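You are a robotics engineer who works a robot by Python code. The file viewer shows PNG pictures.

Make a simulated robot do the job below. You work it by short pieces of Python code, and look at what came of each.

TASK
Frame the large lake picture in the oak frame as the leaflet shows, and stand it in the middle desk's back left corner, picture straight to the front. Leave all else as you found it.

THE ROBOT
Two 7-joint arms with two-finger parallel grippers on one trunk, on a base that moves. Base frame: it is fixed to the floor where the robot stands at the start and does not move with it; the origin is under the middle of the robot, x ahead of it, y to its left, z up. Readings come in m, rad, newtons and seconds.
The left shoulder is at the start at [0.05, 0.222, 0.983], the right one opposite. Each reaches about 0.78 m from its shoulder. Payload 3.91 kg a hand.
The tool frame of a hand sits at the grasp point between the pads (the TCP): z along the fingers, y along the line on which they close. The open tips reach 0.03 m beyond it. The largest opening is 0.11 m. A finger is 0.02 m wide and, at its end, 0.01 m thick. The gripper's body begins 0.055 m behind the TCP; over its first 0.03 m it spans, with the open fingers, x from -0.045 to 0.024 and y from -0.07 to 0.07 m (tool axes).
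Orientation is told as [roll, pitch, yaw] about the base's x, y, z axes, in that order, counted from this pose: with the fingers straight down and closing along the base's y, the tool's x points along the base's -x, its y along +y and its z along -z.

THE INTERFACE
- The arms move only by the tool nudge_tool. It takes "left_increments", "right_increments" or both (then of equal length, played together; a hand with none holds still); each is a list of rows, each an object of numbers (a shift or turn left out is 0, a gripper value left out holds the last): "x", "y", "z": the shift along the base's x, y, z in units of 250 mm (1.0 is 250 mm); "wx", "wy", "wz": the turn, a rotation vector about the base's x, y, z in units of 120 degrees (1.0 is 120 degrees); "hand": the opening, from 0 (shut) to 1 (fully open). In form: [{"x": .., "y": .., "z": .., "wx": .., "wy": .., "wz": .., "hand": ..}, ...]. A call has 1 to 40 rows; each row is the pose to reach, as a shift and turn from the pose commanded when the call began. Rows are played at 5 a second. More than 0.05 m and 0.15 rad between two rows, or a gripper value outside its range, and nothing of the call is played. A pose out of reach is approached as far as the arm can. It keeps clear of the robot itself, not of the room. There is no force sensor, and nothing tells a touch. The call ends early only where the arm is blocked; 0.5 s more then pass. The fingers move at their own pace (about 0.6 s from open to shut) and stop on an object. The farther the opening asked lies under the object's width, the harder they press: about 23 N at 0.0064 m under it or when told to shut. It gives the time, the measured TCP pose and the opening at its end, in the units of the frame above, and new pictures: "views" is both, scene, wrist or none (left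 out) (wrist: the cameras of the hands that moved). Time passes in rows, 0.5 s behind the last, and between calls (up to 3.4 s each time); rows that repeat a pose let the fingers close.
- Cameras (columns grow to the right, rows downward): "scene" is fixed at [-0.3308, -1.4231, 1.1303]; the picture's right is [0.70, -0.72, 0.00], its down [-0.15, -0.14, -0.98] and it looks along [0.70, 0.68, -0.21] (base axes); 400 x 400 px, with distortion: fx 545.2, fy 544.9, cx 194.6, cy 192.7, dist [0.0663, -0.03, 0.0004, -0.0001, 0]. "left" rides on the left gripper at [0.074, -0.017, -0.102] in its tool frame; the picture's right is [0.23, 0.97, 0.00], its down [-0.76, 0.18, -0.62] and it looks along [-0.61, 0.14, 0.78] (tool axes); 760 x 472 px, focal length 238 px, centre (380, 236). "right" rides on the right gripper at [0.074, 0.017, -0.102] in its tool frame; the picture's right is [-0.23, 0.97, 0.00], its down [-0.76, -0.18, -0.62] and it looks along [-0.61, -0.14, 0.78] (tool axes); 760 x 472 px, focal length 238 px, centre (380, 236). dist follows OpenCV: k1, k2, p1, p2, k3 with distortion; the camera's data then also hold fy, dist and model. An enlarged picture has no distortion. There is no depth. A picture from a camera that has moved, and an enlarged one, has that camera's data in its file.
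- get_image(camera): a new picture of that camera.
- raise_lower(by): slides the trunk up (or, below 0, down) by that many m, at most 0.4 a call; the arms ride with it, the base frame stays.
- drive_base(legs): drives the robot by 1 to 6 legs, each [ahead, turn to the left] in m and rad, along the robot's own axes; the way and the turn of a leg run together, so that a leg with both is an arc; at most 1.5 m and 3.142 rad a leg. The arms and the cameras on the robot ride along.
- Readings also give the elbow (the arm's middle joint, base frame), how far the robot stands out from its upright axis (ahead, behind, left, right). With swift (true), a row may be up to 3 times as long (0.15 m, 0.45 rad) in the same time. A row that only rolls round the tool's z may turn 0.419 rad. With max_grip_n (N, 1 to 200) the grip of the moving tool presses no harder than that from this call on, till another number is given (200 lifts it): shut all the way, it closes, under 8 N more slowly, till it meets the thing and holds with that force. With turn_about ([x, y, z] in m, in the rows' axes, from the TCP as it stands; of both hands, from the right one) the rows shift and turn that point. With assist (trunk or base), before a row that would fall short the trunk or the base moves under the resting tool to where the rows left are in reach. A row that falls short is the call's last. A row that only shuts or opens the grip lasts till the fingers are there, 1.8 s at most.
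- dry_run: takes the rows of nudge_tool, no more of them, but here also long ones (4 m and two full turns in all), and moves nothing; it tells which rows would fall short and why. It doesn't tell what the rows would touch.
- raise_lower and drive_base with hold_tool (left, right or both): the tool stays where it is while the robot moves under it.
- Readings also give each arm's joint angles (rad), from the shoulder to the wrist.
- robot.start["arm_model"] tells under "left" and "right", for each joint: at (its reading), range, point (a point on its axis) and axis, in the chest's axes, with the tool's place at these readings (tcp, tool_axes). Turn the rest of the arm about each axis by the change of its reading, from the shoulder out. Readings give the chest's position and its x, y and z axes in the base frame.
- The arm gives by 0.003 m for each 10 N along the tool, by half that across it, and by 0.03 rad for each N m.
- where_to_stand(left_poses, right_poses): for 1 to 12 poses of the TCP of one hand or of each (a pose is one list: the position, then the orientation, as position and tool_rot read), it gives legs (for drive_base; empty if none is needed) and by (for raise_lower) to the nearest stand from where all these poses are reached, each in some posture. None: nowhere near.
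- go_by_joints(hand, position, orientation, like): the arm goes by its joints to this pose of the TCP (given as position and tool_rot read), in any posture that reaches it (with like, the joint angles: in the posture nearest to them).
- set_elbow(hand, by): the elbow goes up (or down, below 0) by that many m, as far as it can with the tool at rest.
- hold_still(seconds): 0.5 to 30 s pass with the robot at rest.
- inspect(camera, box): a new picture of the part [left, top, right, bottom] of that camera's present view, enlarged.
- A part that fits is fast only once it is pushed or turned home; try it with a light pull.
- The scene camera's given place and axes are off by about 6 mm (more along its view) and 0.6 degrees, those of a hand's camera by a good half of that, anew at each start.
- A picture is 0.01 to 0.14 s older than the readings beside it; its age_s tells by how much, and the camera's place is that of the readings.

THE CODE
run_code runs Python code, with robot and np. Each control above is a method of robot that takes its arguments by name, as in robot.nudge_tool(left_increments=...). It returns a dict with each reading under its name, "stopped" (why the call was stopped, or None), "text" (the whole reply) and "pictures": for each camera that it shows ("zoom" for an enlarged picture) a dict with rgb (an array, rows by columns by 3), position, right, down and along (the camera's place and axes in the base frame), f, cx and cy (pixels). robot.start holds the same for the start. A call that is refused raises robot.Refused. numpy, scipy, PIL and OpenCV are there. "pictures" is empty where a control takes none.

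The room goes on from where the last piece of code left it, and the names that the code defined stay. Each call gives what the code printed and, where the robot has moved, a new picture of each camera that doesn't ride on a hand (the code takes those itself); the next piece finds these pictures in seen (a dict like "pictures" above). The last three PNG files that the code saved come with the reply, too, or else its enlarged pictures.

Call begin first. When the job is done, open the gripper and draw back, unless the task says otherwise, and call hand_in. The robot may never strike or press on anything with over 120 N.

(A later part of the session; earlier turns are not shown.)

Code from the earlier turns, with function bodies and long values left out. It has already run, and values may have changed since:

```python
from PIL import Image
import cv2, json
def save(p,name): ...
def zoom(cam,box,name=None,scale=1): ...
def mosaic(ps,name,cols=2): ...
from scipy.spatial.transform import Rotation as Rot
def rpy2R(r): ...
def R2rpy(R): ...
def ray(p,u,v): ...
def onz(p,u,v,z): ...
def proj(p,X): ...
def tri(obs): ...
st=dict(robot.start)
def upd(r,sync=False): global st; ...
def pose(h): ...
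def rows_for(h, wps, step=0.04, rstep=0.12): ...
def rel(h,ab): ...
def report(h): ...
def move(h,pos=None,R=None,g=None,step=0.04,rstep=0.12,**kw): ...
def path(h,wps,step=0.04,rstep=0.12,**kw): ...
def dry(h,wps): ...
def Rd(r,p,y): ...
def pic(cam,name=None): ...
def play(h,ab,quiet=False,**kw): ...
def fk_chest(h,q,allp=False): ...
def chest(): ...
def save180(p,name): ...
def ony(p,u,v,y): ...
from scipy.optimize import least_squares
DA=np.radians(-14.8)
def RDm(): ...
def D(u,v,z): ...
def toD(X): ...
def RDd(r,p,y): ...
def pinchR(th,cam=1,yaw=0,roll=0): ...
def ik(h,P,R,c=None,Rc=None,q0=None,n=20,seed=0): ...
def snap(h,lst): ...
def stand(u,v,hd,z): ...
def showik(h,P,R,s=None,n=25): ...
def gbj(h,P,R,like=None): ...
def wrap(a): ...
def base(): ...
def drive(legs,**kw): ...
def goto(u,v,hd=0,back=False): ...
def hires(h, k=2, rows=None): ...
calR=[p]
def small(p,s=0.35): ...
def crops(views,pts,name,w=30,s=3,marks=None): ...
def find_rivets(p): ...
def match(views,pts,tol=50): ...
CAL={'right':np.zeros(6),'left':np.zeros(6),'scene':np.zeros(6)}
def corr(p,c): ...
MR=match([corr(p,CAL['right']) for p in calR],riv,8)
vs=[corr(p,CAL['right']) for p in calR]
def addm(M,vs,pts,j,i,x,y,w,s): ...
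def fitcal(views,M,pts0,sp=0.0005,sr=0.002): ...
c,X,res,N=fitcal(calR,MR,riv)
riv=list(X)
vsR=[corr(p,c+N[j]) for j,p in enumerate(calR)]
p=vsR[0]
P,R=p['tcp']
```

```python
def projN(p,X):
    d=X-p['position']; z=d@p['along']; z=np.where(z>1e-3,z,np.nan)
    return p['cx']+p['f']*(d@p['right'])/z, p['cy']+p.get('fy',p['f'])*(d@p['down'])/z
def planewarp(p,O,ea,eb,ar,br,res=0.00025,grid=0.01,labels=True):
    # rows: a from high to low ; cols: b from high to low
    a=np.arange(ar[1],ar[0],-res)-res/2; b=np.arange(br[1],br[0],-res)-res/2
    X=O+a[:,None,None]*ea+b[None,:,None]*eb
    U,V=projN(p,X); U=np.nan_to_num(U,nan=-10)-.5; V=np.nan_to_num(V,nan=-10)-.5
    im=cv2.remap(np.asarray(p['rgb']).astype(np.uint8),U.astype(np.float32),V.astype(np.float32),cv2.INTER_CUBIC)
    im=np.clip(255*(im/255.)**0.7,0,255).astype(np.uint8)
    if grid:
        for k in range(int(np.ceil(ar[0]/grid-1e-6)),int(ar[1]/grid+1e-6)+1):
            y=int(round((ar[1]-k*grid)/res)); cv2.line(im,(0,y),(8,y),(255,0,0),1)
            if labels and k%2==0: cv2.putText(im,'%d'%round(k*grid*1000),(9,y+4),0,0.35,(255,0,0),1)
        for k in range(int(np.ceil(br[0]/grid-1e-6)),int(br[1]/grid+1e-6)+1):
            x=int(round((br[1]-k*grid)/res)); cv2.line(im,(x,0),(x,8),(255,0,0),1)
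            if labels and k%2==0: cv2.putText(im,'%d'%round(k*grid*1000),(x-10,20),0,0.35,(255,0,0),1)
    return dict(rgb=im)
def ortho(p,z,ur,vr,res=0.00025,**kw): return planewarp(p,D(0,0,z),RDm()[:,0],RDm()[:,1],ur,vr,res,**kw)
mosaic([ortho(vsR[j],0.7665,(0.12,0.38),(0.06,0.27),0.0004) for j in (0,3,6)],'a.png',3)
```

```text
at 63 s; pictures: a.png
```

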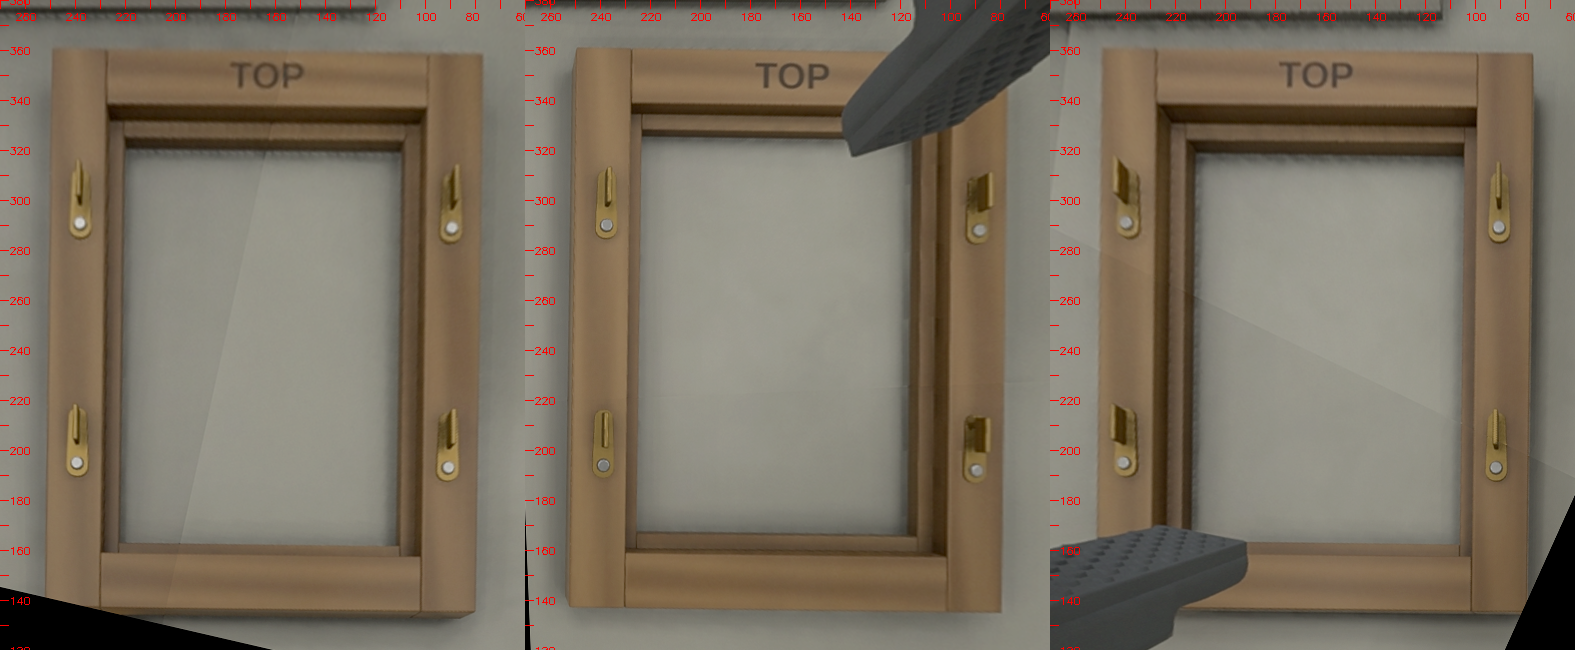

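```python
def oobs(p,x,y,z=0.7665,u1=0.38,v1=0.27,res=0.0004):
    X=D(u1-y*res,v1-x*res,z); u,v=proj(p,X); return (p,u,v)
for nm,o in dict(ledgeFL=[(0,124,139),(3,116,131),(6,136,141)],ledgeFR=[(0,404,142),(6,415,143)],
   rebFL=[(0,107,104),(3,106,103),(6,106,103)],rebNR=[(0,421,557),(3,422,557),(6,421,557)],
   outFL=[(0,52,48),(3,53,48),(6,53,48)],outNR=[(0,475,611),(3,476,612),(6,476,613)],winbotFL=[(0,126,150),(6,146,153)]).items():
    X,e=tri([oobs(vsR[j],x,y) for j,x,y in o]); print(nm,toD(X),np.round(e,4))
zs1=zoom('scene',[210,225,290,305]); zs2=zoom('scene',[280,215,360,295])
for p in (zs1,zs2): p['rgb']=cv2.resize(np.asarray(p['rgb']).astype(np.uint8),None,fx=2,fy=2,interpolation=cv2.INTER_CUBIC); p['f']*=2;p['cx']*=2;p['cy']*=2; p.pop('fy',None)
print({k:v for k,v in zs1.items() if k!='rgb'})
mosaic([zs1,zs2],'a.png')
print([proj(zs1,X) for X in riv],[proj(zs2,X) for X in riv])
```

```text
ledgeFL [0.3319 0.2214 0.7577] [0.0002 0.0001 0.0002]
ledgeFR [0.3315 0.1055 0.757 ] [0.0003 0.0003]
rebFL [0.3387 0.2275 0.7664] [0.0003 0.0002 0.0002]
rebNR [0.1572 0.1016 0.7668] [0.0001 0.0001 0.    ]
outFL [0.3608 0.249  0.7665] [0.0003 0.0002 0.0001]
outNR [0.1352 0.0798 0.7665] [0.0005 0.0001 0.0004]
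winbotFL [0.3318 0.2209 0.7524] [0.0002 0.0002]
{'position': array([-0.3308, -1.4231,  1.1303]), 'right': array([ 0.6959, -0.7181,  0.    ]), 'down': array([-0.1488, -0.1442, -0.9783]), 'along': array([ 0.7025,  0.6808, -0.2072]), 'f': 5465.4, 'cx': -154.6, 'cy': -323.0, 'age_s': 0.09}
[array([289.2233, 248.2715]), array([641.115 , 180.3814]), array([732.5179, 452.3531]), array([1105.1769,  369.0749])] [array([-406.7767,  349.0715]), array([-54.885 , 281.1814]), array([ 36.5179, 553.1531]), array([409.1769, 469.8749])]
at 63 s; pictures: a.png
```

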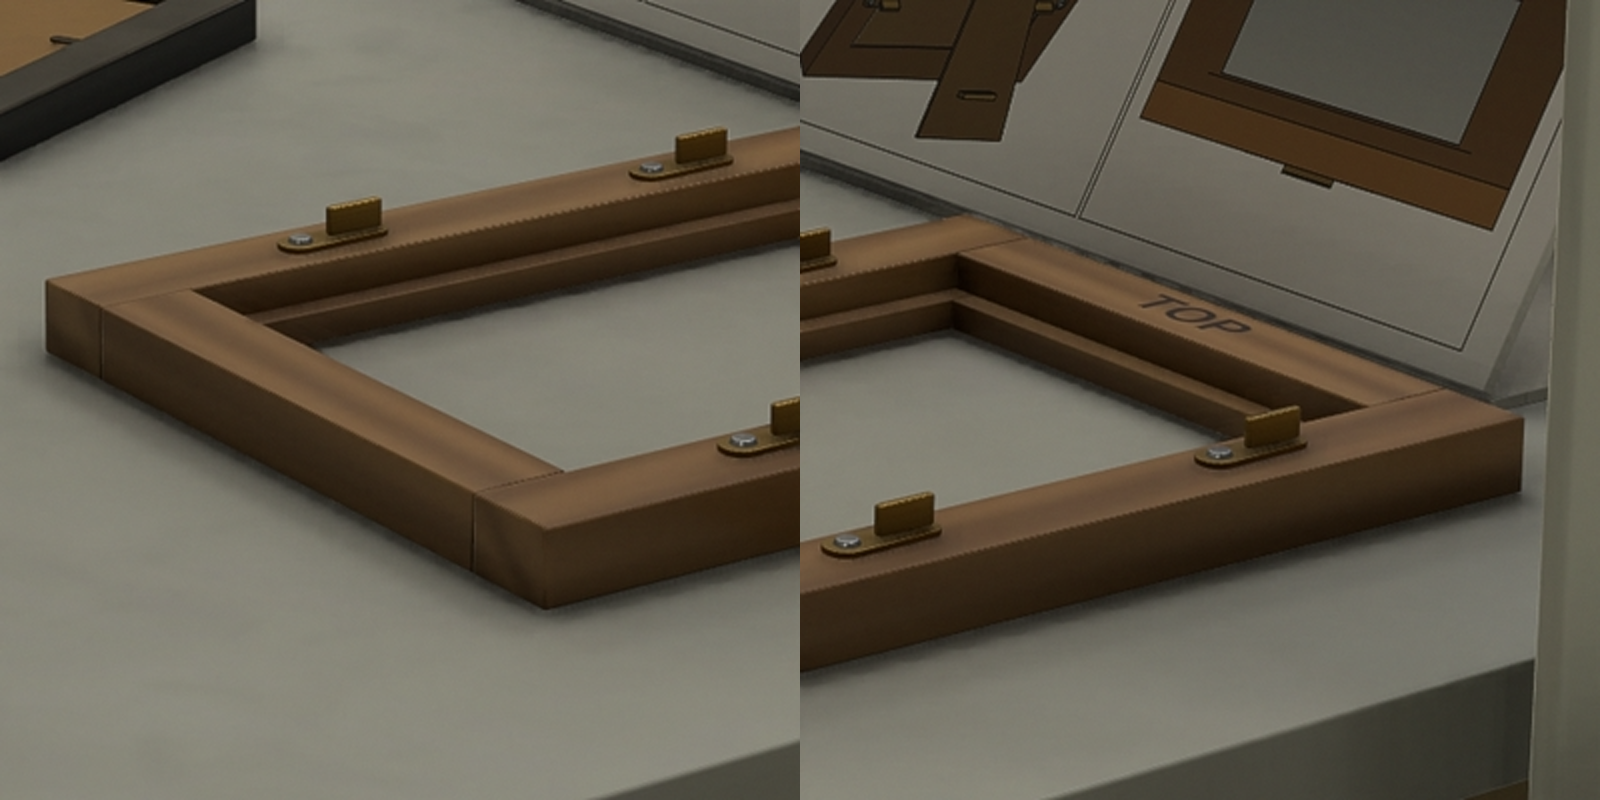

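```python
FR0=dict(c=D(0.2479,0.1644,0.7665),yaw=DA+np.radians(-0.75))
def F(a,b,z=0,fr=None):
    fr=fr or FR; return fr['c']+Rot.from_euler('z',fr['yaw']).as_matrix()@np.array([a,b,z],float)
def toF(X,fr=None):
    fr=fr or FR; return Rot.from_euler('z',fr['yaw']).as_matrix().T@(np.array(X)-fr['c'])
FR=dict(FR0)
rivF=[toF(x) for x in riv]; print(np.array(rivF))
sobs=[(zs1,riv[0],(301,239.5)),(zs1,riv[1],(652,168)),(zs1,riv[2],(744,439)),(zs2,riv[2],(48,540)),(zs2,riv[3],(420,452)),
 (zs1,F(-.1117,.086),(46,281)),(zs1,F(-.1117,-.086),(547,529)),(zs2,F(.1117,-.086),(723,418)),(zs2,F(.1117,.086),(163,216)),(zs2,F(.0897,.064),(159,253)),(zs1,F(-.0897,.064),(190,289))]
def f(c): return np.r_[np.concatenate([proj(corr(p,c),X)-np.array(m) for p,X,m in sobs])/1.5,c[:3]/0.006,c[3:]/0.01]
s=least_squares(f,np.zeros(6),x_scale=0.01); CAL['scene']=s.x; print(s.x*1000,(s.fun[:-6]*1.5).round(1))
zs1c=corr(zs1,s.x)
o,d=ray(zs1c,547,609); Xc=F(-.1117,-.086); t=np.linalg.norm((Xc-o)[:2])/np.linalg.norm(d[:2]); print('desk z',(o+d*t)[2])
calL=[]
for P,R in [(D(0.12,0.38,1.0),RDd(0,-20,-45)),(D(0.14,0.33,0.92),RDd(0,-25,-50)),(D(0.20,0.36,0.92),RDd(0,-35,-70))]:
    if not move('left',P,R): break
    calL.append(hires('left'))
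mosaic([small(p,0.5) for p in calL],'a.png')
```

```text
[[-0.0547  0.0739  0.0023]
 [ 0.0403  0.0739  0.0025]
 [-0.0549 -0.0737  0.0028]
 [ 0.0401 -0.0737  0.0028]]
[ 1.3956 -2.2024 -2.5357 -2.2038 -2.1235 12.771 ] [-0.3  0.  -0.7 -1.   0.6 -0.4  0.6 -0.6 -0.1 -0.7 -0.1 -0.9 -0.7  0.5
  0.3  0.9  3.  -0.4 -3.5  1.3  0.8  1.2]
desk z 0.750951379316736
left pos [ 0.5037 -0.5586  1.0004] rpy [ -0.1 -20.1 -59.6] open 0.1099 err mm [ 1.6 -0.3  0.4] deg [-0.1  0.1  0.2] j [ 1.52  0.16 -1.22  1.57  1.31 -1.62  0.58] elbow [0.4765, -0.2324, 1.0837]
left pos [ 0.5077 -0.6114  0.9207] rpy [  0.1 -25.  -64.7] open 0.1099 err mm [-1.   0.3  0.7] deg [ 0.1 -0.1  0.1] j [ 1.39  0.08 -1.34  1.46  1.16 -1.38  0.48] elbow [0.4646, -0.2542, 1.0367]
left pos [ 0.575  -0.5987  0.9194] rpy [ -0.1 -35.4 -84.5] open 0.1099 err mm [ 0.7 -0.7 -0.6] deg [-0.4  0.1  0.2] j [ 1.31  0.18 -1.22  1.29  1.35 -1.17 -0.2 ] elbow [0.4702, -0.2202, 1.0217]
at 68 s; pictures: scene, a.png
```

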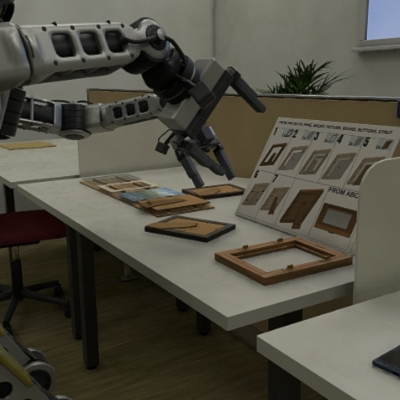

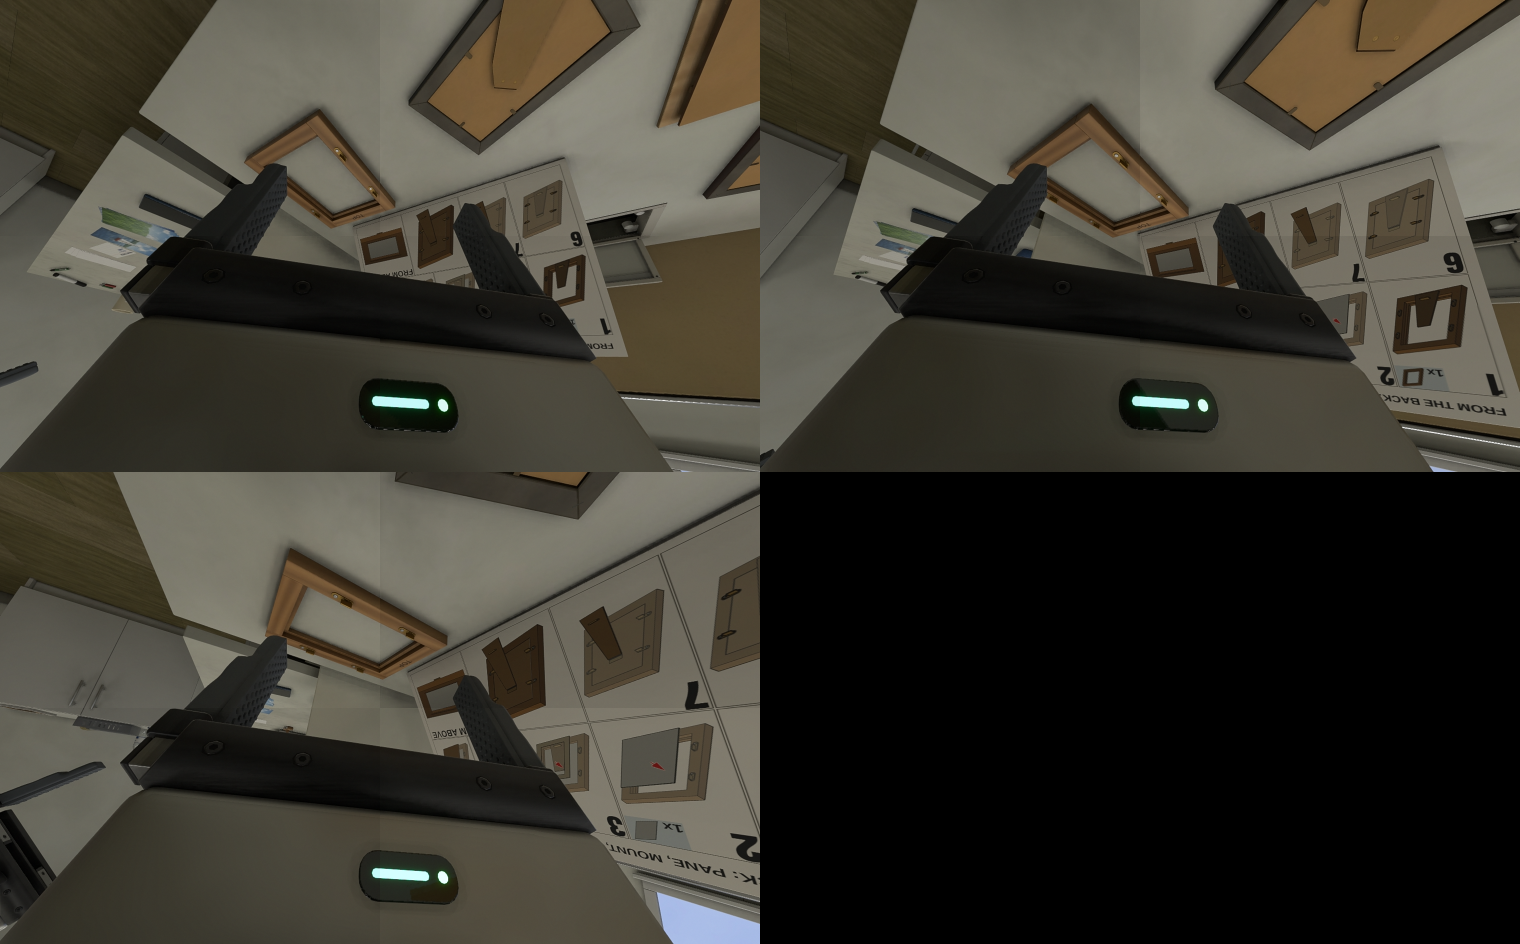

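```python
for P,R in [(D(0.19,0.27,0.90),RDd(0,-25,-60)),(D(0.14,0.26,0.93),RDd(-20,-20,-25))]:
    if not move('left',P,R): break
    calL.append(hires('left'))
move('left',D(0.20,0.36,1.06),RDd(0,-40,-12))
lf=hires('left',3,2)
save180(dict(rgb=lf['rgb'][0:800,500:1800]),'b.png')
crops(calL,riv,'a.png',w=30,s=4)
```

```text
left pos [ 0.5408 -0.6845  0.9008] rpy [  0.1 -24.8 -74.5] open 0.1099 err mm [-0.9 -2.   0.8] deg [0.2 0.  0.3] j [ 1.39 -0.21 -1.31  0.9   1.23 -1.25  0.04] elbow [0.4328, -0.3331, 1.0462]
left pos [ 0.4893 -0.6805  0.9302] rpy [-20.2 -19.7 -39.4] open 0.1099 err mm [-1.5 -1.1  0.2] deg [0.1 0.3 0.3] j [ 1.36 -0.13 -1.24  1.16  1.24 -1.31  0.74] elbow [0.4447, -0.3116, 1.0385]
left pos [ 0.5742 -0.6006  1.0603] rpy [ -0.1 -40.2 -26.8] open 0.1099 err mm [-0.1 -2.6  0.3] deg [-0.1 -0.1  0. ] j [ 1.67  0.03 -1.31  1.38  0.98 -1.54  1.09] elbow [0.4635, -0.2693, 1.1253]
tile mismatch 380.0 707.8 1140.2 708.1 [ 0.9288 -0.3078 -0.2063] [ 0.9288 -0.3078 -0.2063]
tile mismatch -380.2 708.1 1140.2 708.1 [ 0.9288 -0.3078 -0.2063] [ 0.9288 -0.3078 -0.2063]
tile mismatch 1139.5 236.0 1140.2 708.1 [ 0.9288 -0.3078 -0.2063] [ 0.9288 -0.3078 -0.2063]
tile mismatch 380.0 236.0 1140.2 708.1 [ 0.9288 -0.3078 -0.2063] [ 0.9288 -0.3078 -0.2063]
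tile mismatch -379.5 236.0 1140.2 708.1 [ 0.9288 -0.3078 -0.2063] [ 0.9288 -0.3078 -0.2063]
at 72 s; pictures: scene, b.png, a.png
```

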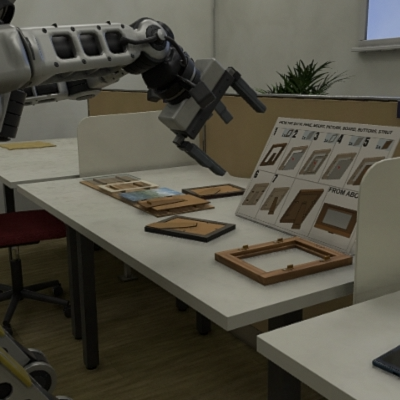

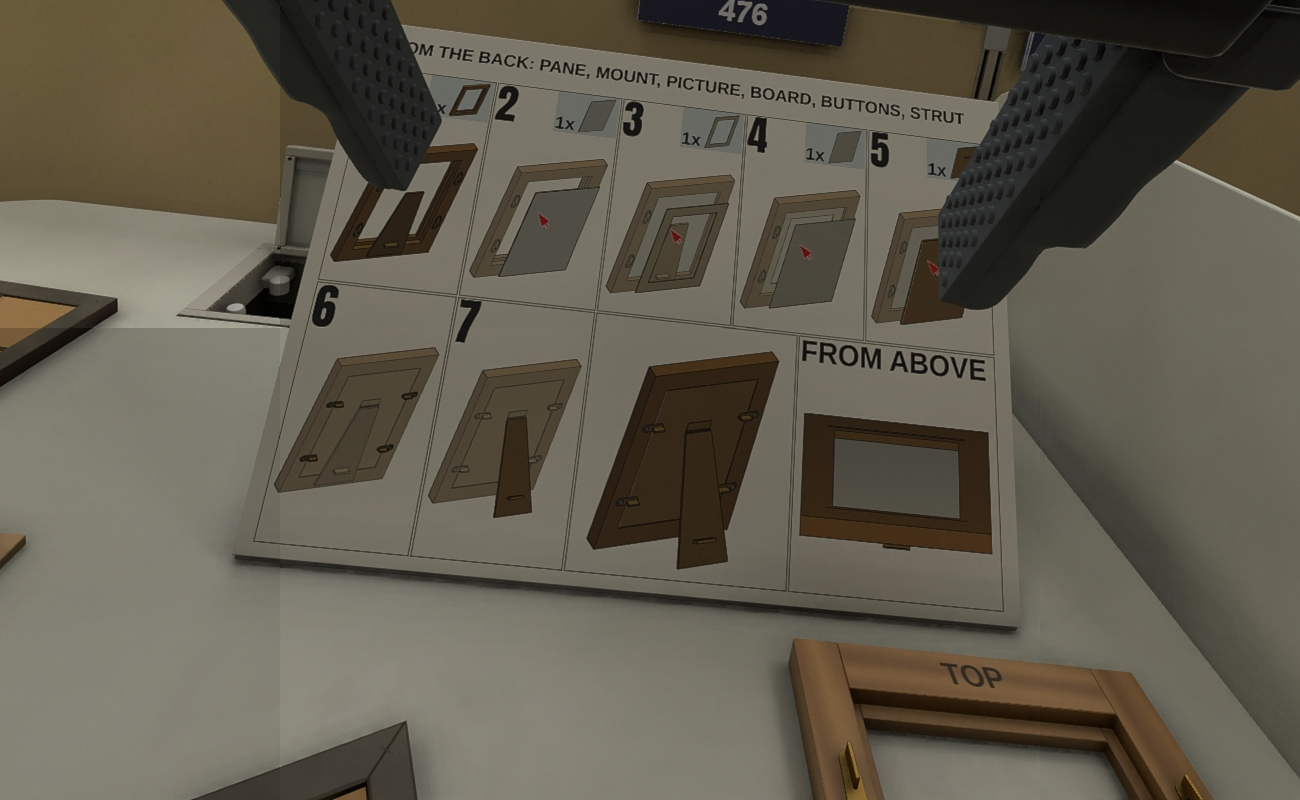

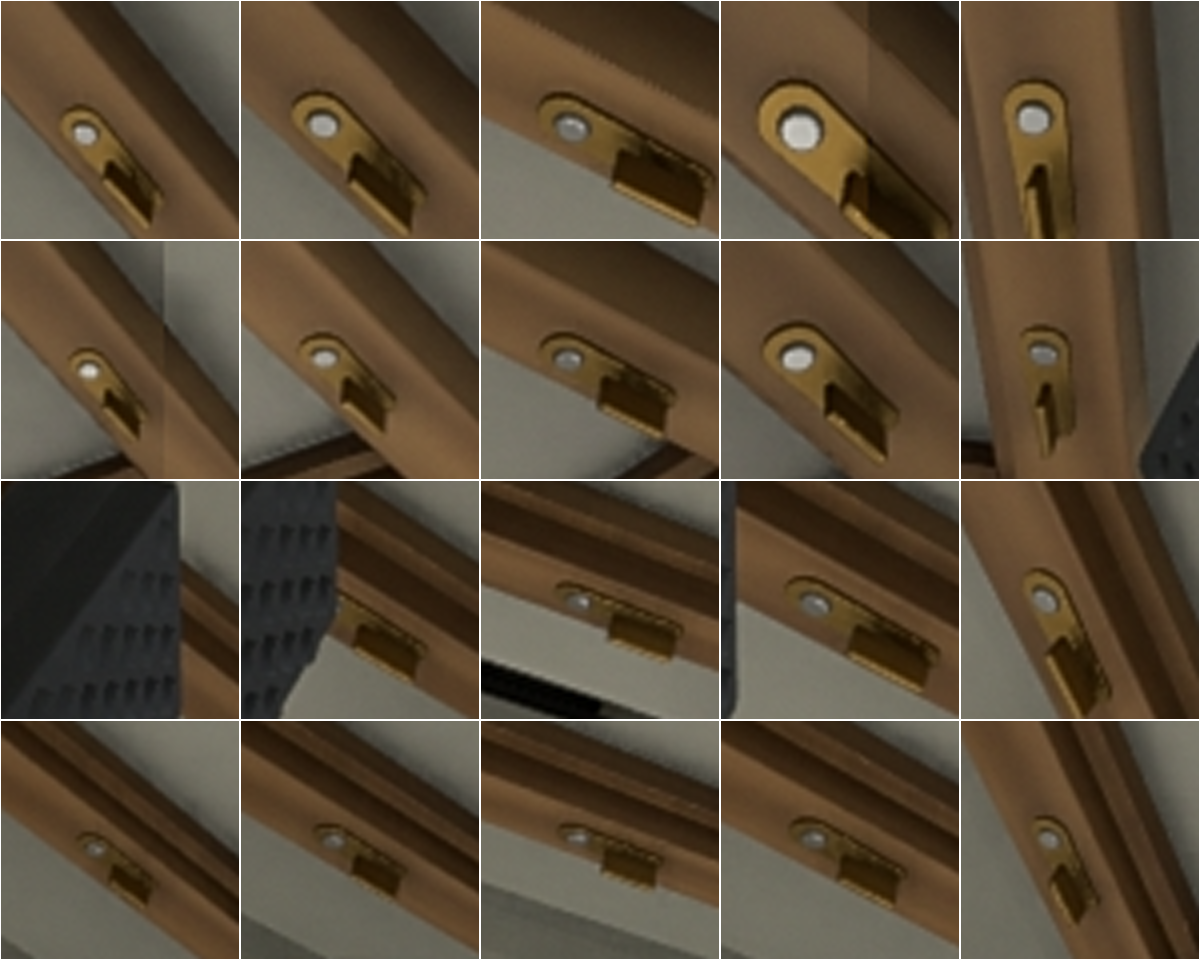

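```python
ML={}
det={(0,0):(85,133),(1,0):(322,125),(2,0):(571,128),(3,0):(801,130),(4,0):(1034,118),(0,1):(89,370),(1,1):(324,358),(2,1):(568,358),(3,1):(797,357),(4,1):(1043,353),
(2,2):(579,600),(3,2):(815,602),(4,2):(1045,599),(0,3):(95,847),(1,3):(332,840),(2,3):(578,836),(3,3):(813,837),(4,3):(1049,838)}
for (j,i),(x,y) in det.items(): addm(ML,calL,riv,j,i,x+.5-240*j,y+.5-240*i,30,4)
m=len(calL)
def f(x):
    c=x[:6]; N=x[6:].reshape(m,6); vs=[corr(p,c+N[j]) for j,p in enumerate(calL)]
    return np.r_[np.concatenate([proj(vs[j],riv[i])-mm for (j,i),mm in ML.items()])/0.5,c[:3]/0.005,c[3:]/0.007,(N/np.r_[[.0005]*3,[.002]*3]).ravel()]
s=least_squares(f,np.zeros(6+6*m),x_scale=0.01); CAL['left']=s.x[:6]; print(s.x[:6]*1000,2*s.cost,np.sqrt(np.diag(np.linalg.inv(s.jac.T@s.jac)))[:6]*1000)
p=corr(calL[0],CAL['left']); P,R=p['tcp']
for y in(-.055,.055): print([proj(p,P+R@np.array([x,y,.03])).round(0) for x in(-.01,.01)])
def H(h,k=2):
    p=hires(h,k); return corr(p,CAL[h])
def Z(cam,box):
    p=dict(zoom(cam,box)); 
    if cam!='scene': p['tcp']=pose(cam)
    return corr(p,CAL[cam])
def Zat(cam,X,k=4):
    # enlarged picture centred on world point X
    p=corr(pic(cam),CAL[cam]); Hh,W=p['rgb'].shape[:2]; u,v=proj(p,X); w,h=W/k/2,Hh/k/2
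    u=np.clip(u,w,W-w); v=np.clip(v,h,Hh-h)
    return Z(cam,[float(u-w),float(v-h),float(u+w),float(v+h)])
def chestP(x,y,z): c,Rc=chest(); return c+Rc@np.array([x,y,z])
def chestR(R): return chest()[1]@R
move('left',chestP(0.42,0.24,0.0),chestR(Rd(0,-40,0)))
move('right',chestP(0.42,-0.26,-0.02),pinchR(30,-1))
```

```text
[ 1.8468  0.2878 -3.467  -0.837   9.4829  7.2363] 15.837136933796655 [0.6648 0.7649 0.4942 2.1338 1.7797 1.9043]
[array([577., 391.]), array([577., 332.])]
[array([902., 453.]), array([927., 404.])]
left pos [ 0.5428 -0.2587  1.0837] rpy [  0.1 -39.9 -15.7] open 0.1099 err mm [-0.6  2.2 -3.9] deg [ 0.1  0.1 -0.2] j [ 1.59  1.12 -1.02  2.27  1.31 -1.69  1.05] elbow [0.3937, 0.0297, 1.1095]
right pos [ 0.4115 -0.7422  1.0734] rpy [-59.9   0.   75.1] open 0.1102 err mm [1.8 1.3 0.6] deg [ 0.   0.1 -0.1] j [ 1.22  1.32 -0.83  2.5   0.91 -1.41 -0.47] elbow [0.0708, -0.9067, 1.0735]
at 76 s; pictures: scene
```

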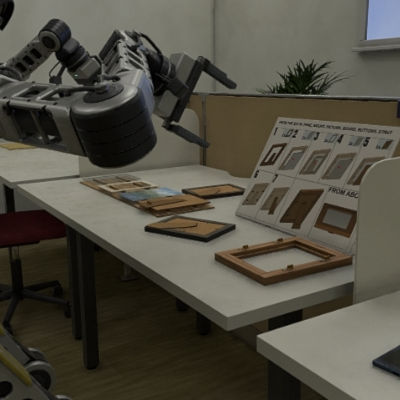

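```python
upd(robot.raise_lower(by=0.04),True)
goto(-0.36,1.08,0,back=True)
move('left',D(0.18,1.17,1.00),RDd(0,-12,-10))
k1=H('left'); save(k1,'a.png')
```

```text
base u,v,hd -0.357 1.087 -0.1 odo [0.2209, 0.2439, -0.255] chest [0.221, 0.2469, 1.1345] t 88.2
left pos [0.761  0.1903 1.0013] rpy [  0.1 -11.9 -24.8] open 0.1099 err mm [-0.9  0.1  1.3] deg [0.1 0.1 0. ] j [ 1.48  0.38 -1.25  1.42  1.28 -1.7   0.8 ] elbow [0.6232, 0.4653, 1.1157]
at 90 s; pictures: scene, a.png
```

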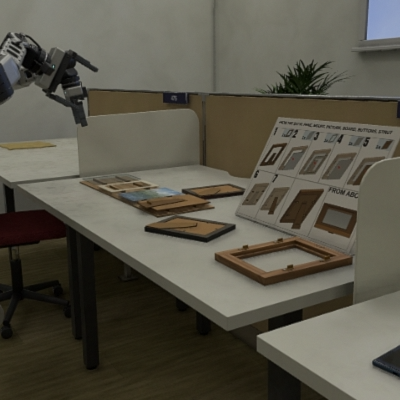

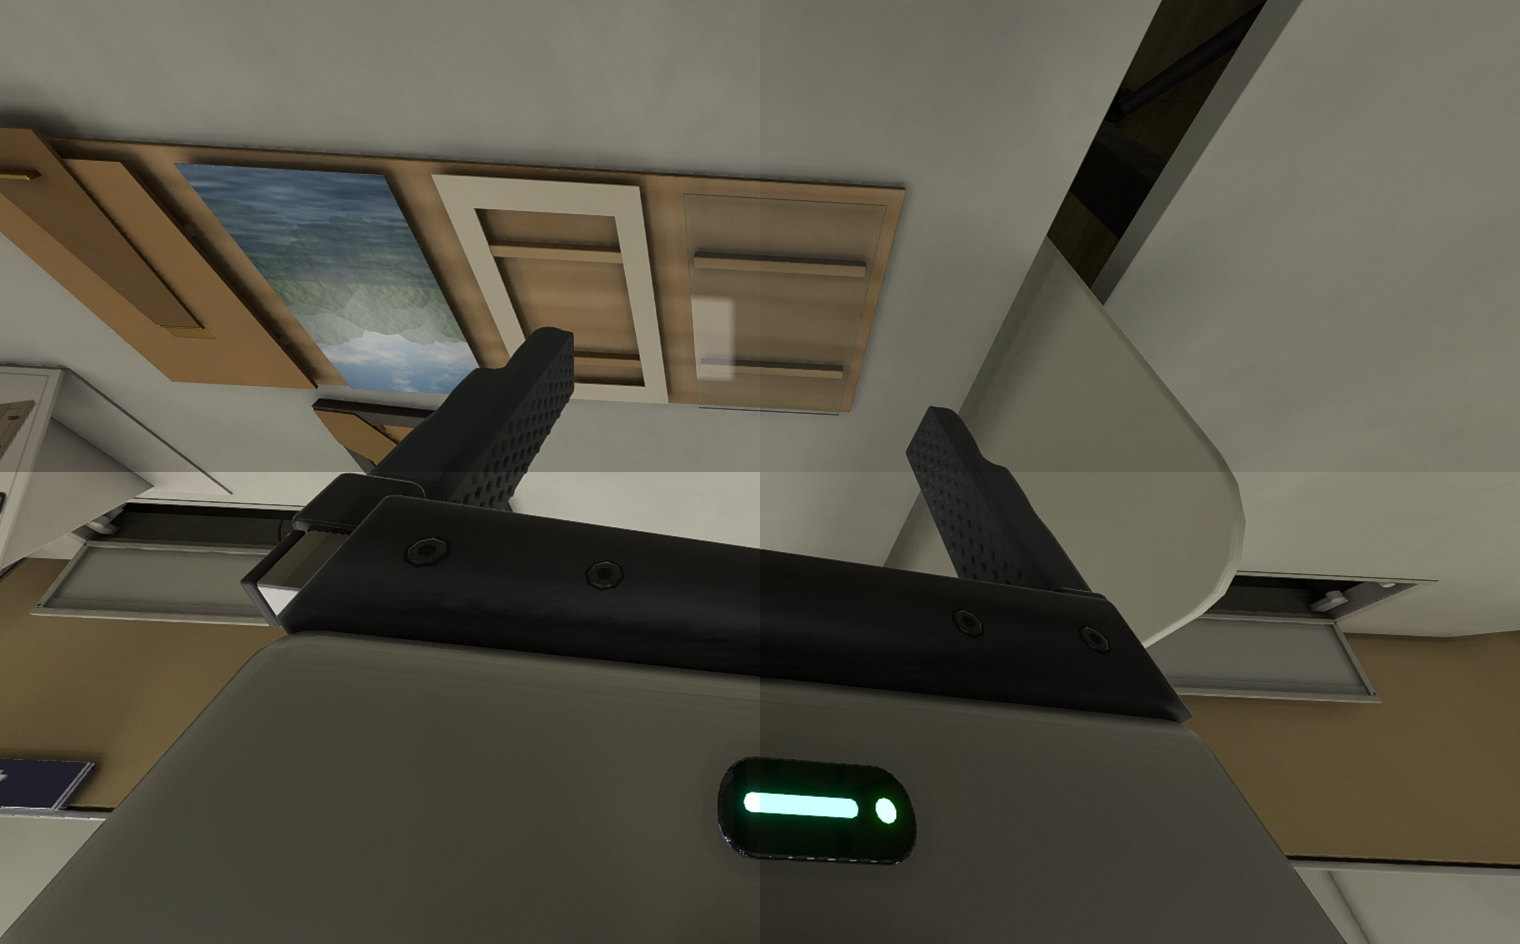

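```python
move('left',D(0.22,1.08,0.93),RDd(0,-12,-45))
k2=H('left')
move('left',D(0.10,1.40,1.12),RDd(0,-30,-20))
dry('right',[(D(0.10,1.05,0.95),pinchR(20,-1),None),(D(0.12,1.19,0.85),pinchR(15,-1),None)])
showik('right',D(0.20,1.2,0.83),pinchR(12,-1),n=15)
mosaic([ortho(k,0.772,(0.18,0.42),(0.6,1.32),0.0005) for k in (k1,k2)],'a.png',1)
```

```text
left pos [0.7775 0.093  0.9294] rpy [ -0.1 -12.  -59.6] open 0.1099 err mm [-0.1  0.  -0.6] deg [-0.1  0.   0.1] j [ 1.42  0.08 -1.33  0.96  1.31 -1.46  0.07] elbow [0.6107, 0.3774, 1.0935]
left pos [0.7439 0.4316 1.1216] rpy [ -0.2 -30.3 -35. ] open 0.1099 err mm [ 0.6 -1.4  1.6] deg [-0.3 -0.1 -0.2] j [ 1.51  1.21 -0.96  1.9   1.56 -1.61  0.33] elbow [0.5123, 0.6817, 1.1357]
right hand would fall short: row 1, 2 (row 1: joint 4 at its end (1 is at the shoulder); short by 0.07 m and 0.052 rad; another posture of the arm reaches the last pose; with assist the robot looks for a place from which the rows are in reach)
  q [ 0.68 -0.23 -1.23  1.   -0.82 -1.1   0.01] elbow [-0.12  0.95  0.92] margin 0.18
  q [ 0.94 -0.19 -1.67  1.    2.72  1.26 -2.9 ] elbow [-0.08  0.94  0.96] margin 0.10
  q [ 0.44 -0.37 -0.78  1.   -1.24 -0.86 -0.17] elbow [-0.18  0.99  0.89] margin 0.03
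  q [ 0.87 -0.19 -1.55  1.    2.61  1.22 -2.97] elbow [-0.09  0.94  0.95] margin 0.03
  q [ 0.44 -0.37 -0.78  1.   -1.24 -0.86 -0.17] elbow [-0.18  0.99  0.89] margin 0.03
at 94 s; pictures: scene, a.png
```

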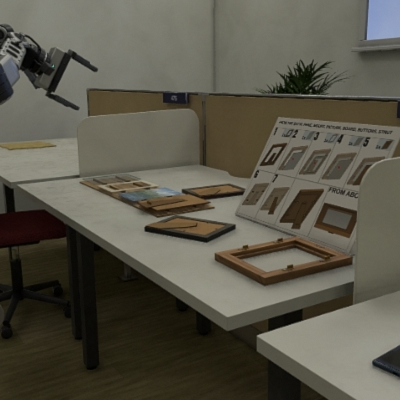

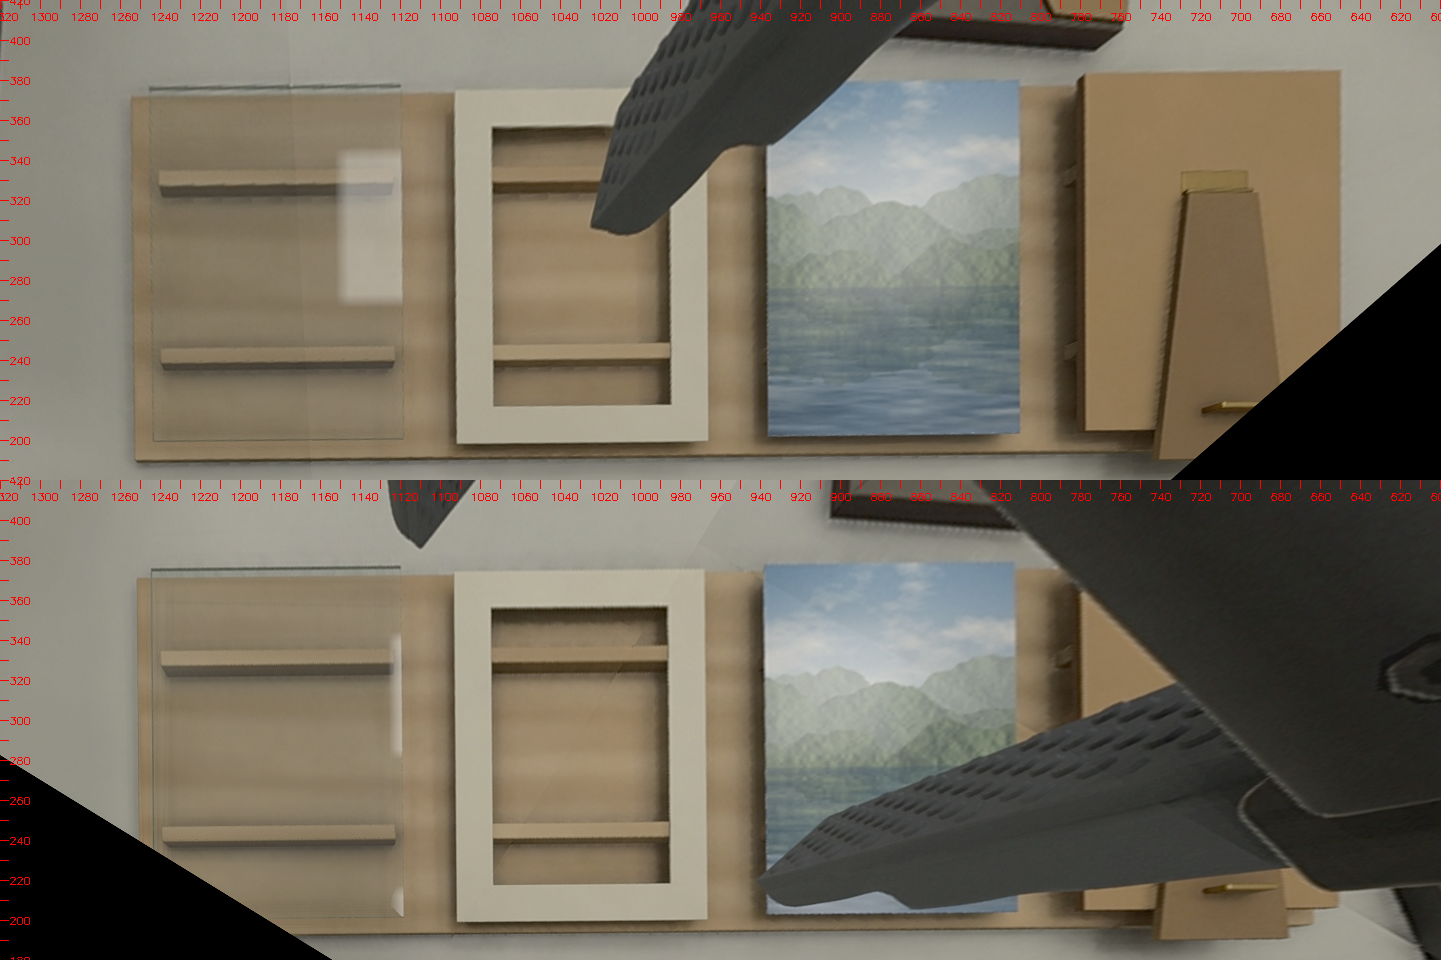

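```python
drive([[0,np.radians(18)]])
upd(robot.raise_lower(by=-0.05),True)
for P in (D(0.20,1.18,0.83),D(0.10,1.18,0.86)): showik('right',P,pinchR(12,-1),n=15); print()
print(toD(pose('right')[0]),toD(pose('left')[0]))
```

```text
base u,v,hd -0.356 1.087 17.9 odo [0.2251, 0.2472, 0.053] chest [0.2222, 0.2471, 1.1333] t 95.5
  q [ 0.78  0.28 -1.28  1.58 -0.54 -1.5  -0.03] elbow [-0.02  0.89  0.88] margin 0.51
  q [ 1.67 -0.02 -2.48  1.58 -2.69  1.54 -2.21] elbow [0.04 1.   1.09] margin 0.08
  q [ 1.57  0.08 -2.33  1.58 -2.83  1.6  -2.35] elbow [0.05 0.97 1.07] margin 0.03
  q [ 1.03  0.31 -1.6   1.58  2.83  1.6  -2.95] elbow [0.02 0.9  0.93] margin 0.03
  q [ 0.15 -0.37 -0.29  1.58 -1.24 -0.75 -0.67] elbow [-0.22  1.02  0.81] margin 0.03
  q [ 1.57  0.08 -2.33  1.58 -2.83  1.6  -2.35] elbow [0.05 0.97 1.07] margin 0.03

  q [ 0.63  0.24 -1.28  1.89 -0.71 -1.76 -0.2 ] elbow [-0.06  0.9   0.85] margin 0.25
  q [-0.05 -0.28 -0.61  1.89 -1.27 -1.01 -0.68] elbow [-0.27  0.98  0.8 ] margin 0.12
  q [ 1.58  0.04 -2.24  1.89 -2.78  1.95 -2.32] elbow [0.04 0.99 1.07] margin 0.06
  q [ 1.87 -0.27 -2.53  1.89 -2.37  1.71 -1.94] elbow [-0.01  1.06  1.15] margin 0.04
  q [-0.11 -0.37 -0.54  1.89 -1.33 -0.9  -0.72] elbow [-0.29  1.    0.81] margin 0.03
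  q [-0.11 -0.37 -0.54  1.89 -1.33 -0.9  -0.72] elbow [-0.29  1.    0.81] margin 0.03

[0.1214 0.9703 1.0633] [-0.019   1.5243  1.0714]
at 97 s; pictures: scene
```

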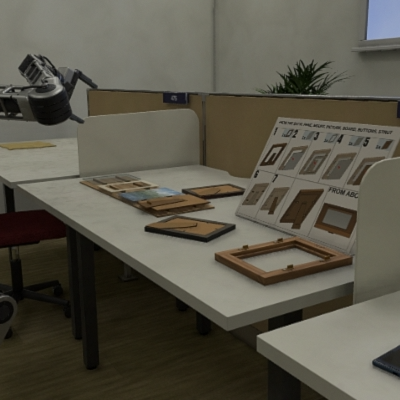

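```python
drive([[-0.10,0]])
wps=[(D(0.10,1.12,0.98),pinchR(25,-1),None),(D(0.12,1.18,0.87),pinchR(15,-1),None)]
dry('right',wps)
showik('right',D(0.20,1.18,0.83),pinchR(12,-1),n=15)
```

```text
base u,v,hd -0.452 1.056 18.0 odo [0.12, 0.2402, 0.056] chest [0.122, 0.2416, 1.0826] t 98.1
every row is in reach
  q [ 0.87  0.1  -1.12  1.1  -0.57 -1.17 -0.04] elbow [-0.11  0.92  0.9 ] margin 0.50
  q [ 1.53 -0.03 -2.38  1.1  -2.76  1.24 -2.44] elbow [-0.06  0.97  1.06] margin 0.10
  q [ 1.49  0.01 -2.29  1.1  -2.83  1.26 -2.49] elbow [-0.06  0.96  1.04] margin 0.03
  q [ 0.53 -0.37 -0.14  1.1  -1.31 -0.68 -0.48] elbow [-0.22  1.01  0.85] margin 0.03
  q [ 0.53 -0.37 -0.14  1.1  -1.31 -0.68 -0.48] elbow [-0.22  1.01  0.85] margin 0.03
  q [ 1.49  0.01 -2.29  1.1  -2.83  1.26 -2.49] elbow [-0.06  0.96  1.04] margin 0.03
at 98 s; pictures: scene
```

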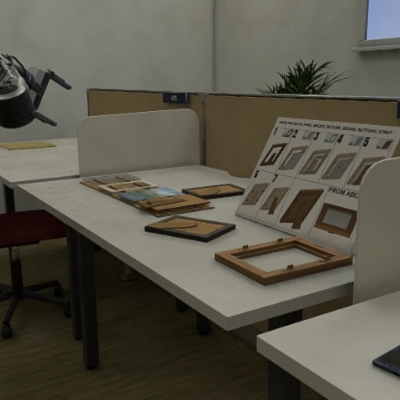

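```python
def upv(R):
    y=R[:,1]; return y if y[2]>0 else -y
def tipP(tip,R,w): return np.array(tip)-0.03*R[:,2]+w/2*upv(R)
def tipnow(h='right'):
    P,R=pose(h); return P+0.03*R[:,2]-st[h+'_opening']/2*upv(R)
R=pinchR(15,-1)
path('right',wps)
move('right',tipP(D(0.15,1.182,0.782),R,0.11),R,step=0.02)
g1=H('right')
def rot(p,name,k=1,crop=None):
    im=np.asarray(p['rgb']).astype(np.uint8)
    if crop: im=im[crop[1]:crop[3],crop[0]:crop[2]]
    Image.fromarray(np.rot90(im,k).copy()).save(name)
rot(g1,'a.png',-1,(500,0,1250,700))
```

```text
right pos [0.7048 0.215  0.8671] rpy [-74.9   0.3  75.2] open 0.1102 err mm [-1.6 -0.2 -2.9] deg [-0.3  0.1  0. ] j [ 1.11  0.24 -1.54  1.52 -0.18 -1.59  0.1 ] elbow [0.4484, -0.0135, 0.9512]
right pos [0.7198 0.2111 0.8423] rpy [-75.1   0.3  75.2] open 0.1102 err mm [-1.9 -2.1 -0.6] deg [-0.3  0.   0. ] j [ 1.08  0.22 -1.55  1.42 -0.21 -1.51  0.14] elbow [0.4458, -0.008, 0.9434]
at 102 s; pictures: scene, a.png
```

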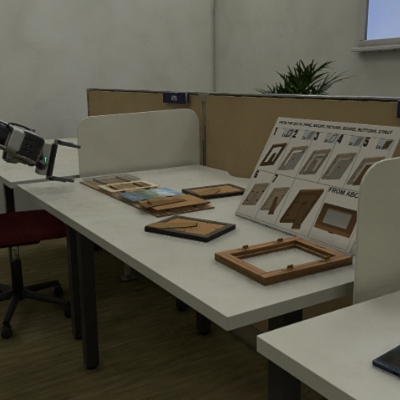

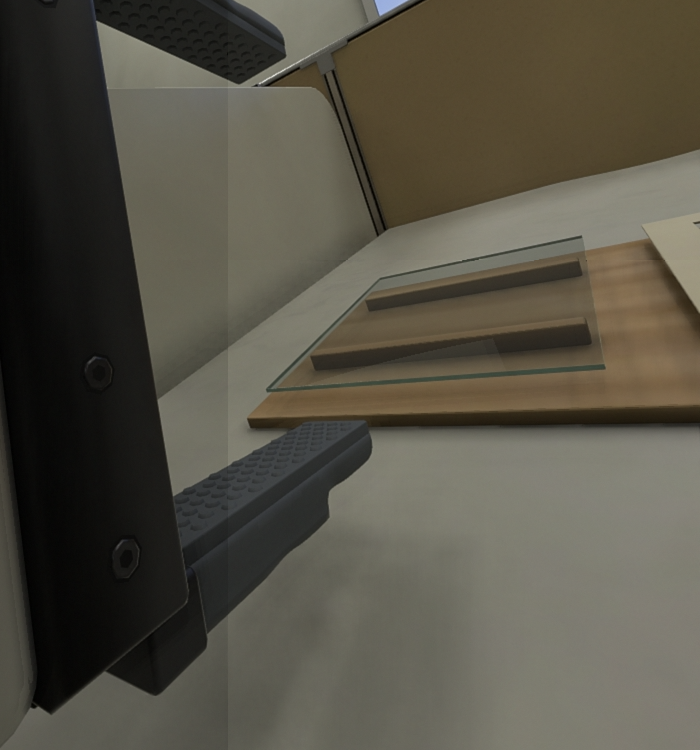

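```python
def gob(p,x,y,crop=(500,0,1250,700)): return (p,crop[0]+y,crop[3]-x)
def kob(p,x,y): return oobs(p,x,y,0.772,0.42,1.32,0.0005)
for nm,o in dict(NL=[gob(g1,267,387),kob(k1,153,441)],NR=[gob(g1,605,365),kob(k1,403,439),kob(k2,403,436)],FR=[gob(g1,583,236),kob(k1,400,85),kob(k2,400,86)],FL=[gob(g1,380,278),kob(k1,149,88),kob(k2,151,89)],
  rackNL=[gob(g1,248,418),kob(k1,136,459)],barNRtop=[gob(g1,588,322),kob(k1,393,360),kob(k2,394,358)],barNRbot=[gob(g1,590,343),kob(k1,393,367),kob(k2,394,364)]).items():
    X,e=tri(o); print(nm,toD(X),np.round(e,4))
def onu(p,uu,vv,u):
    o,d=ray(p,uu,vv); o_=toD(o); d_=RDm().T@d; return o_+d_*(u-o_[0])/d_[0]
print(onu(*gob(g1,248,427),0.194),onu(*gob(g1,605,369),0.2))
zz=Zat('right',D(0.2,1.15,0.765),4); rot(zz,'a.png',-1)
```

```text
NL [0.2028 1.2445 0.7649] [0.0009 0.0009]
NR [0.2039 1.1171 0.7637] [0.0009 0.0003 0.0008]
FR [0.3857 1.1184 0.7632] [0.0012 0.0002 0.001 ]
FL [0.3836 1.2472 0.7639] [0.0012 0.0002 0.0009]
rackNL [0.1974 1.2568 0.7525] [0.0004 0.0004]
barNRtop [0.2451 1.1213 0.7621] [0.0019 0.0007 0.0012]
barNRbot [0.2452 1.1212 0.7539] [0.0004 0.0004 0.0008]
[0.194  1.2552 0.75  ] [0.2    1.1163 0.7644]
at 102 s; pictures: a.png
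```

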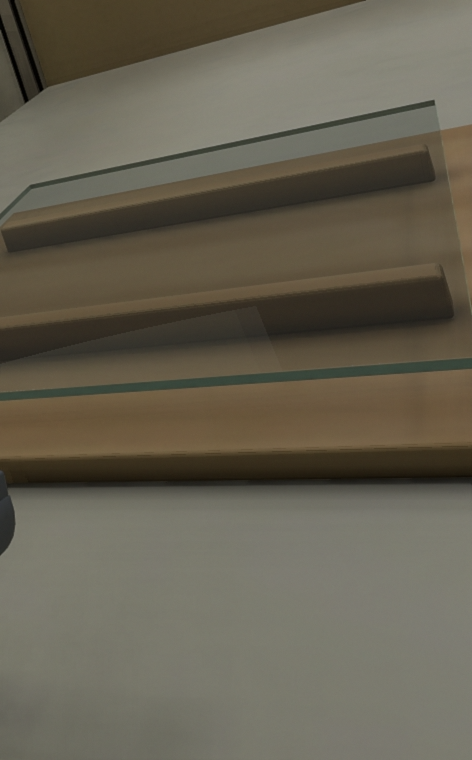

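```python
move('right',D(0.17,1.20,0.90),pinchR(35,-1))
g2=H('right')
move('right',D(0.21,1.21,0.91),pinchR(65,-1))
g3=H('right')
mosaic([ortho(k,0.768,(0.18,0.40),(1.08,1.27),0.0003) for k in (g1,g2,g3)],'a.png',3)
```

```text
right pos [0.7601 0.2214 0.9007] rpy [-55.2   0.   75.2] open 0.1102 err mm [ 0.2 -0.4  0.7] deg [-0.  -0.2  0. ] j [ 1.23  0.16 -1.3   1.28  0.24 -1.47 -0.19] elbow [0.4667, 0.0112, 0.9895]
right pos [0.7998 0.2213 0.9098] rpy [-24.8   0.1  75.3] open 0.1102 err mm [-1.3  0.1 -0.2] deg [-0.   0.2  0.1] j [ 1.47 -0.16 -1.04  0.4   0.71 -1.38 -0.74] elbow [0.4699, 0.1012, 1.0627]
at 104 s; pictures: scene, a.png
```

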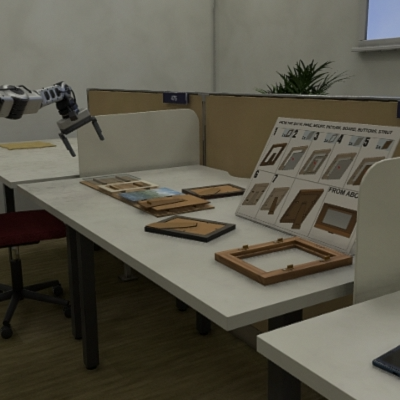

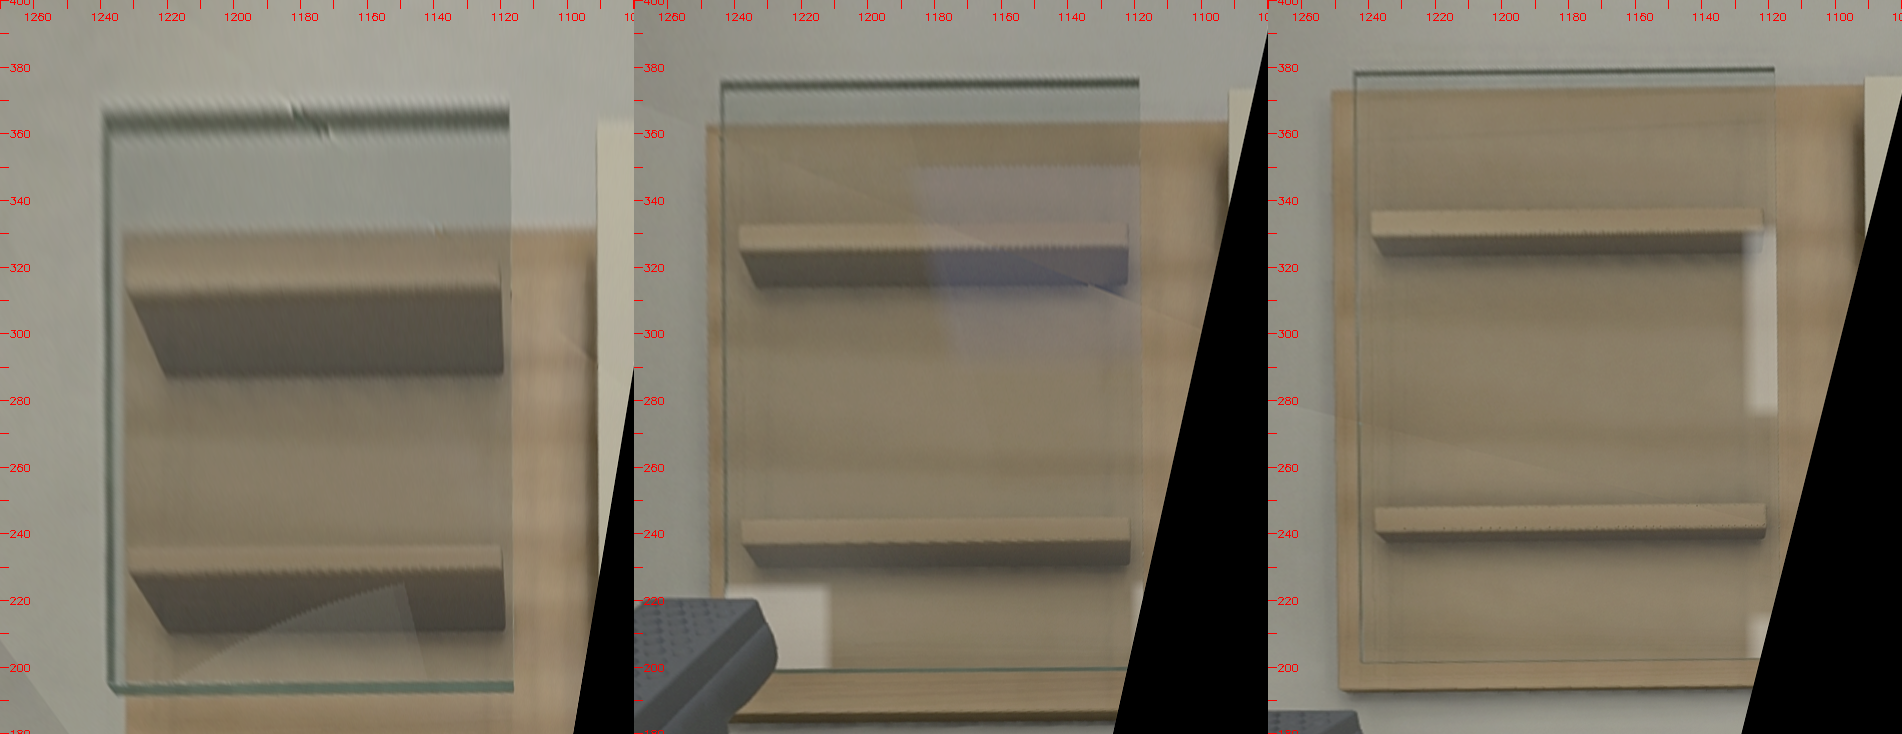

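```python
G=[g1,g2,g3]
def gb(j,x,y): return oobs(G[j],x-634*j,y,0.768,0.40,1.27,0.0003)
for nm,o in dict(NL=[(0,108,684),(2,1361,662)],FR=[(0,510,108),(1,1139,78),(2,1775,67)],FL=[(0,104,112),(1,721,81),(2,1354,71)],
  barNRtop=[(0,502,568),(1,1130,540),(2,1766,527)],barNRbot=[(0,505,630),(1,1129,564),(2,1764,538)],barNLtop=[(0,130,574),(1,741,543),(2,1375,531)],barNLbot=[(0,169,634),(1,754,566),(2,1382,542)],
  barFRtop=[(0,500,288),(1,1129,247),(2,1764,232)],barFRbot=[(0,503,373),(1,1127,283),(2,1762,251)],rackFL=[(0,124,232),(1,706,126),(2,1332,91)]).items():
    X,e=tri([gb(*a) for a in o]); print(nm,toD(X),np.round(e,4))
```

```text
NL [0.2023 1.2437 0.7645] [0.0001 0.0001]
FR [0.3837 1.1178 0.7642] [0.0004 0.0006 0.0002]
FL [0.3826 1.2459 0.7642] [0.0007 0.0006 0.0001]
barNRtop [0.2442 1.1205 0.7622] [0.0003 0.0006 0.0004]
barNRbot [0.2443 1.1206 0.7537] [0.0001 0.0005 0.0004]
barNLtop [0.2431 1.2411 0.762 ] [0.0004 0.0008 0.0004]
barNLbot [0.2436 1.242  0.7535] [0.0013 0.001  0.0003]
barFRtop [0.3351 1.121  0.7621] [0.0001 0.0004 0.0003]
barFRbot [0.336  1.1212 0.7536] [0.0001 0.0005 0.0004]
rackFL [0.3877 1.2581 0.7532] [0.0012 0.001  0.0002]
at 104 s; pictures: none, as the robot has not moved
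```

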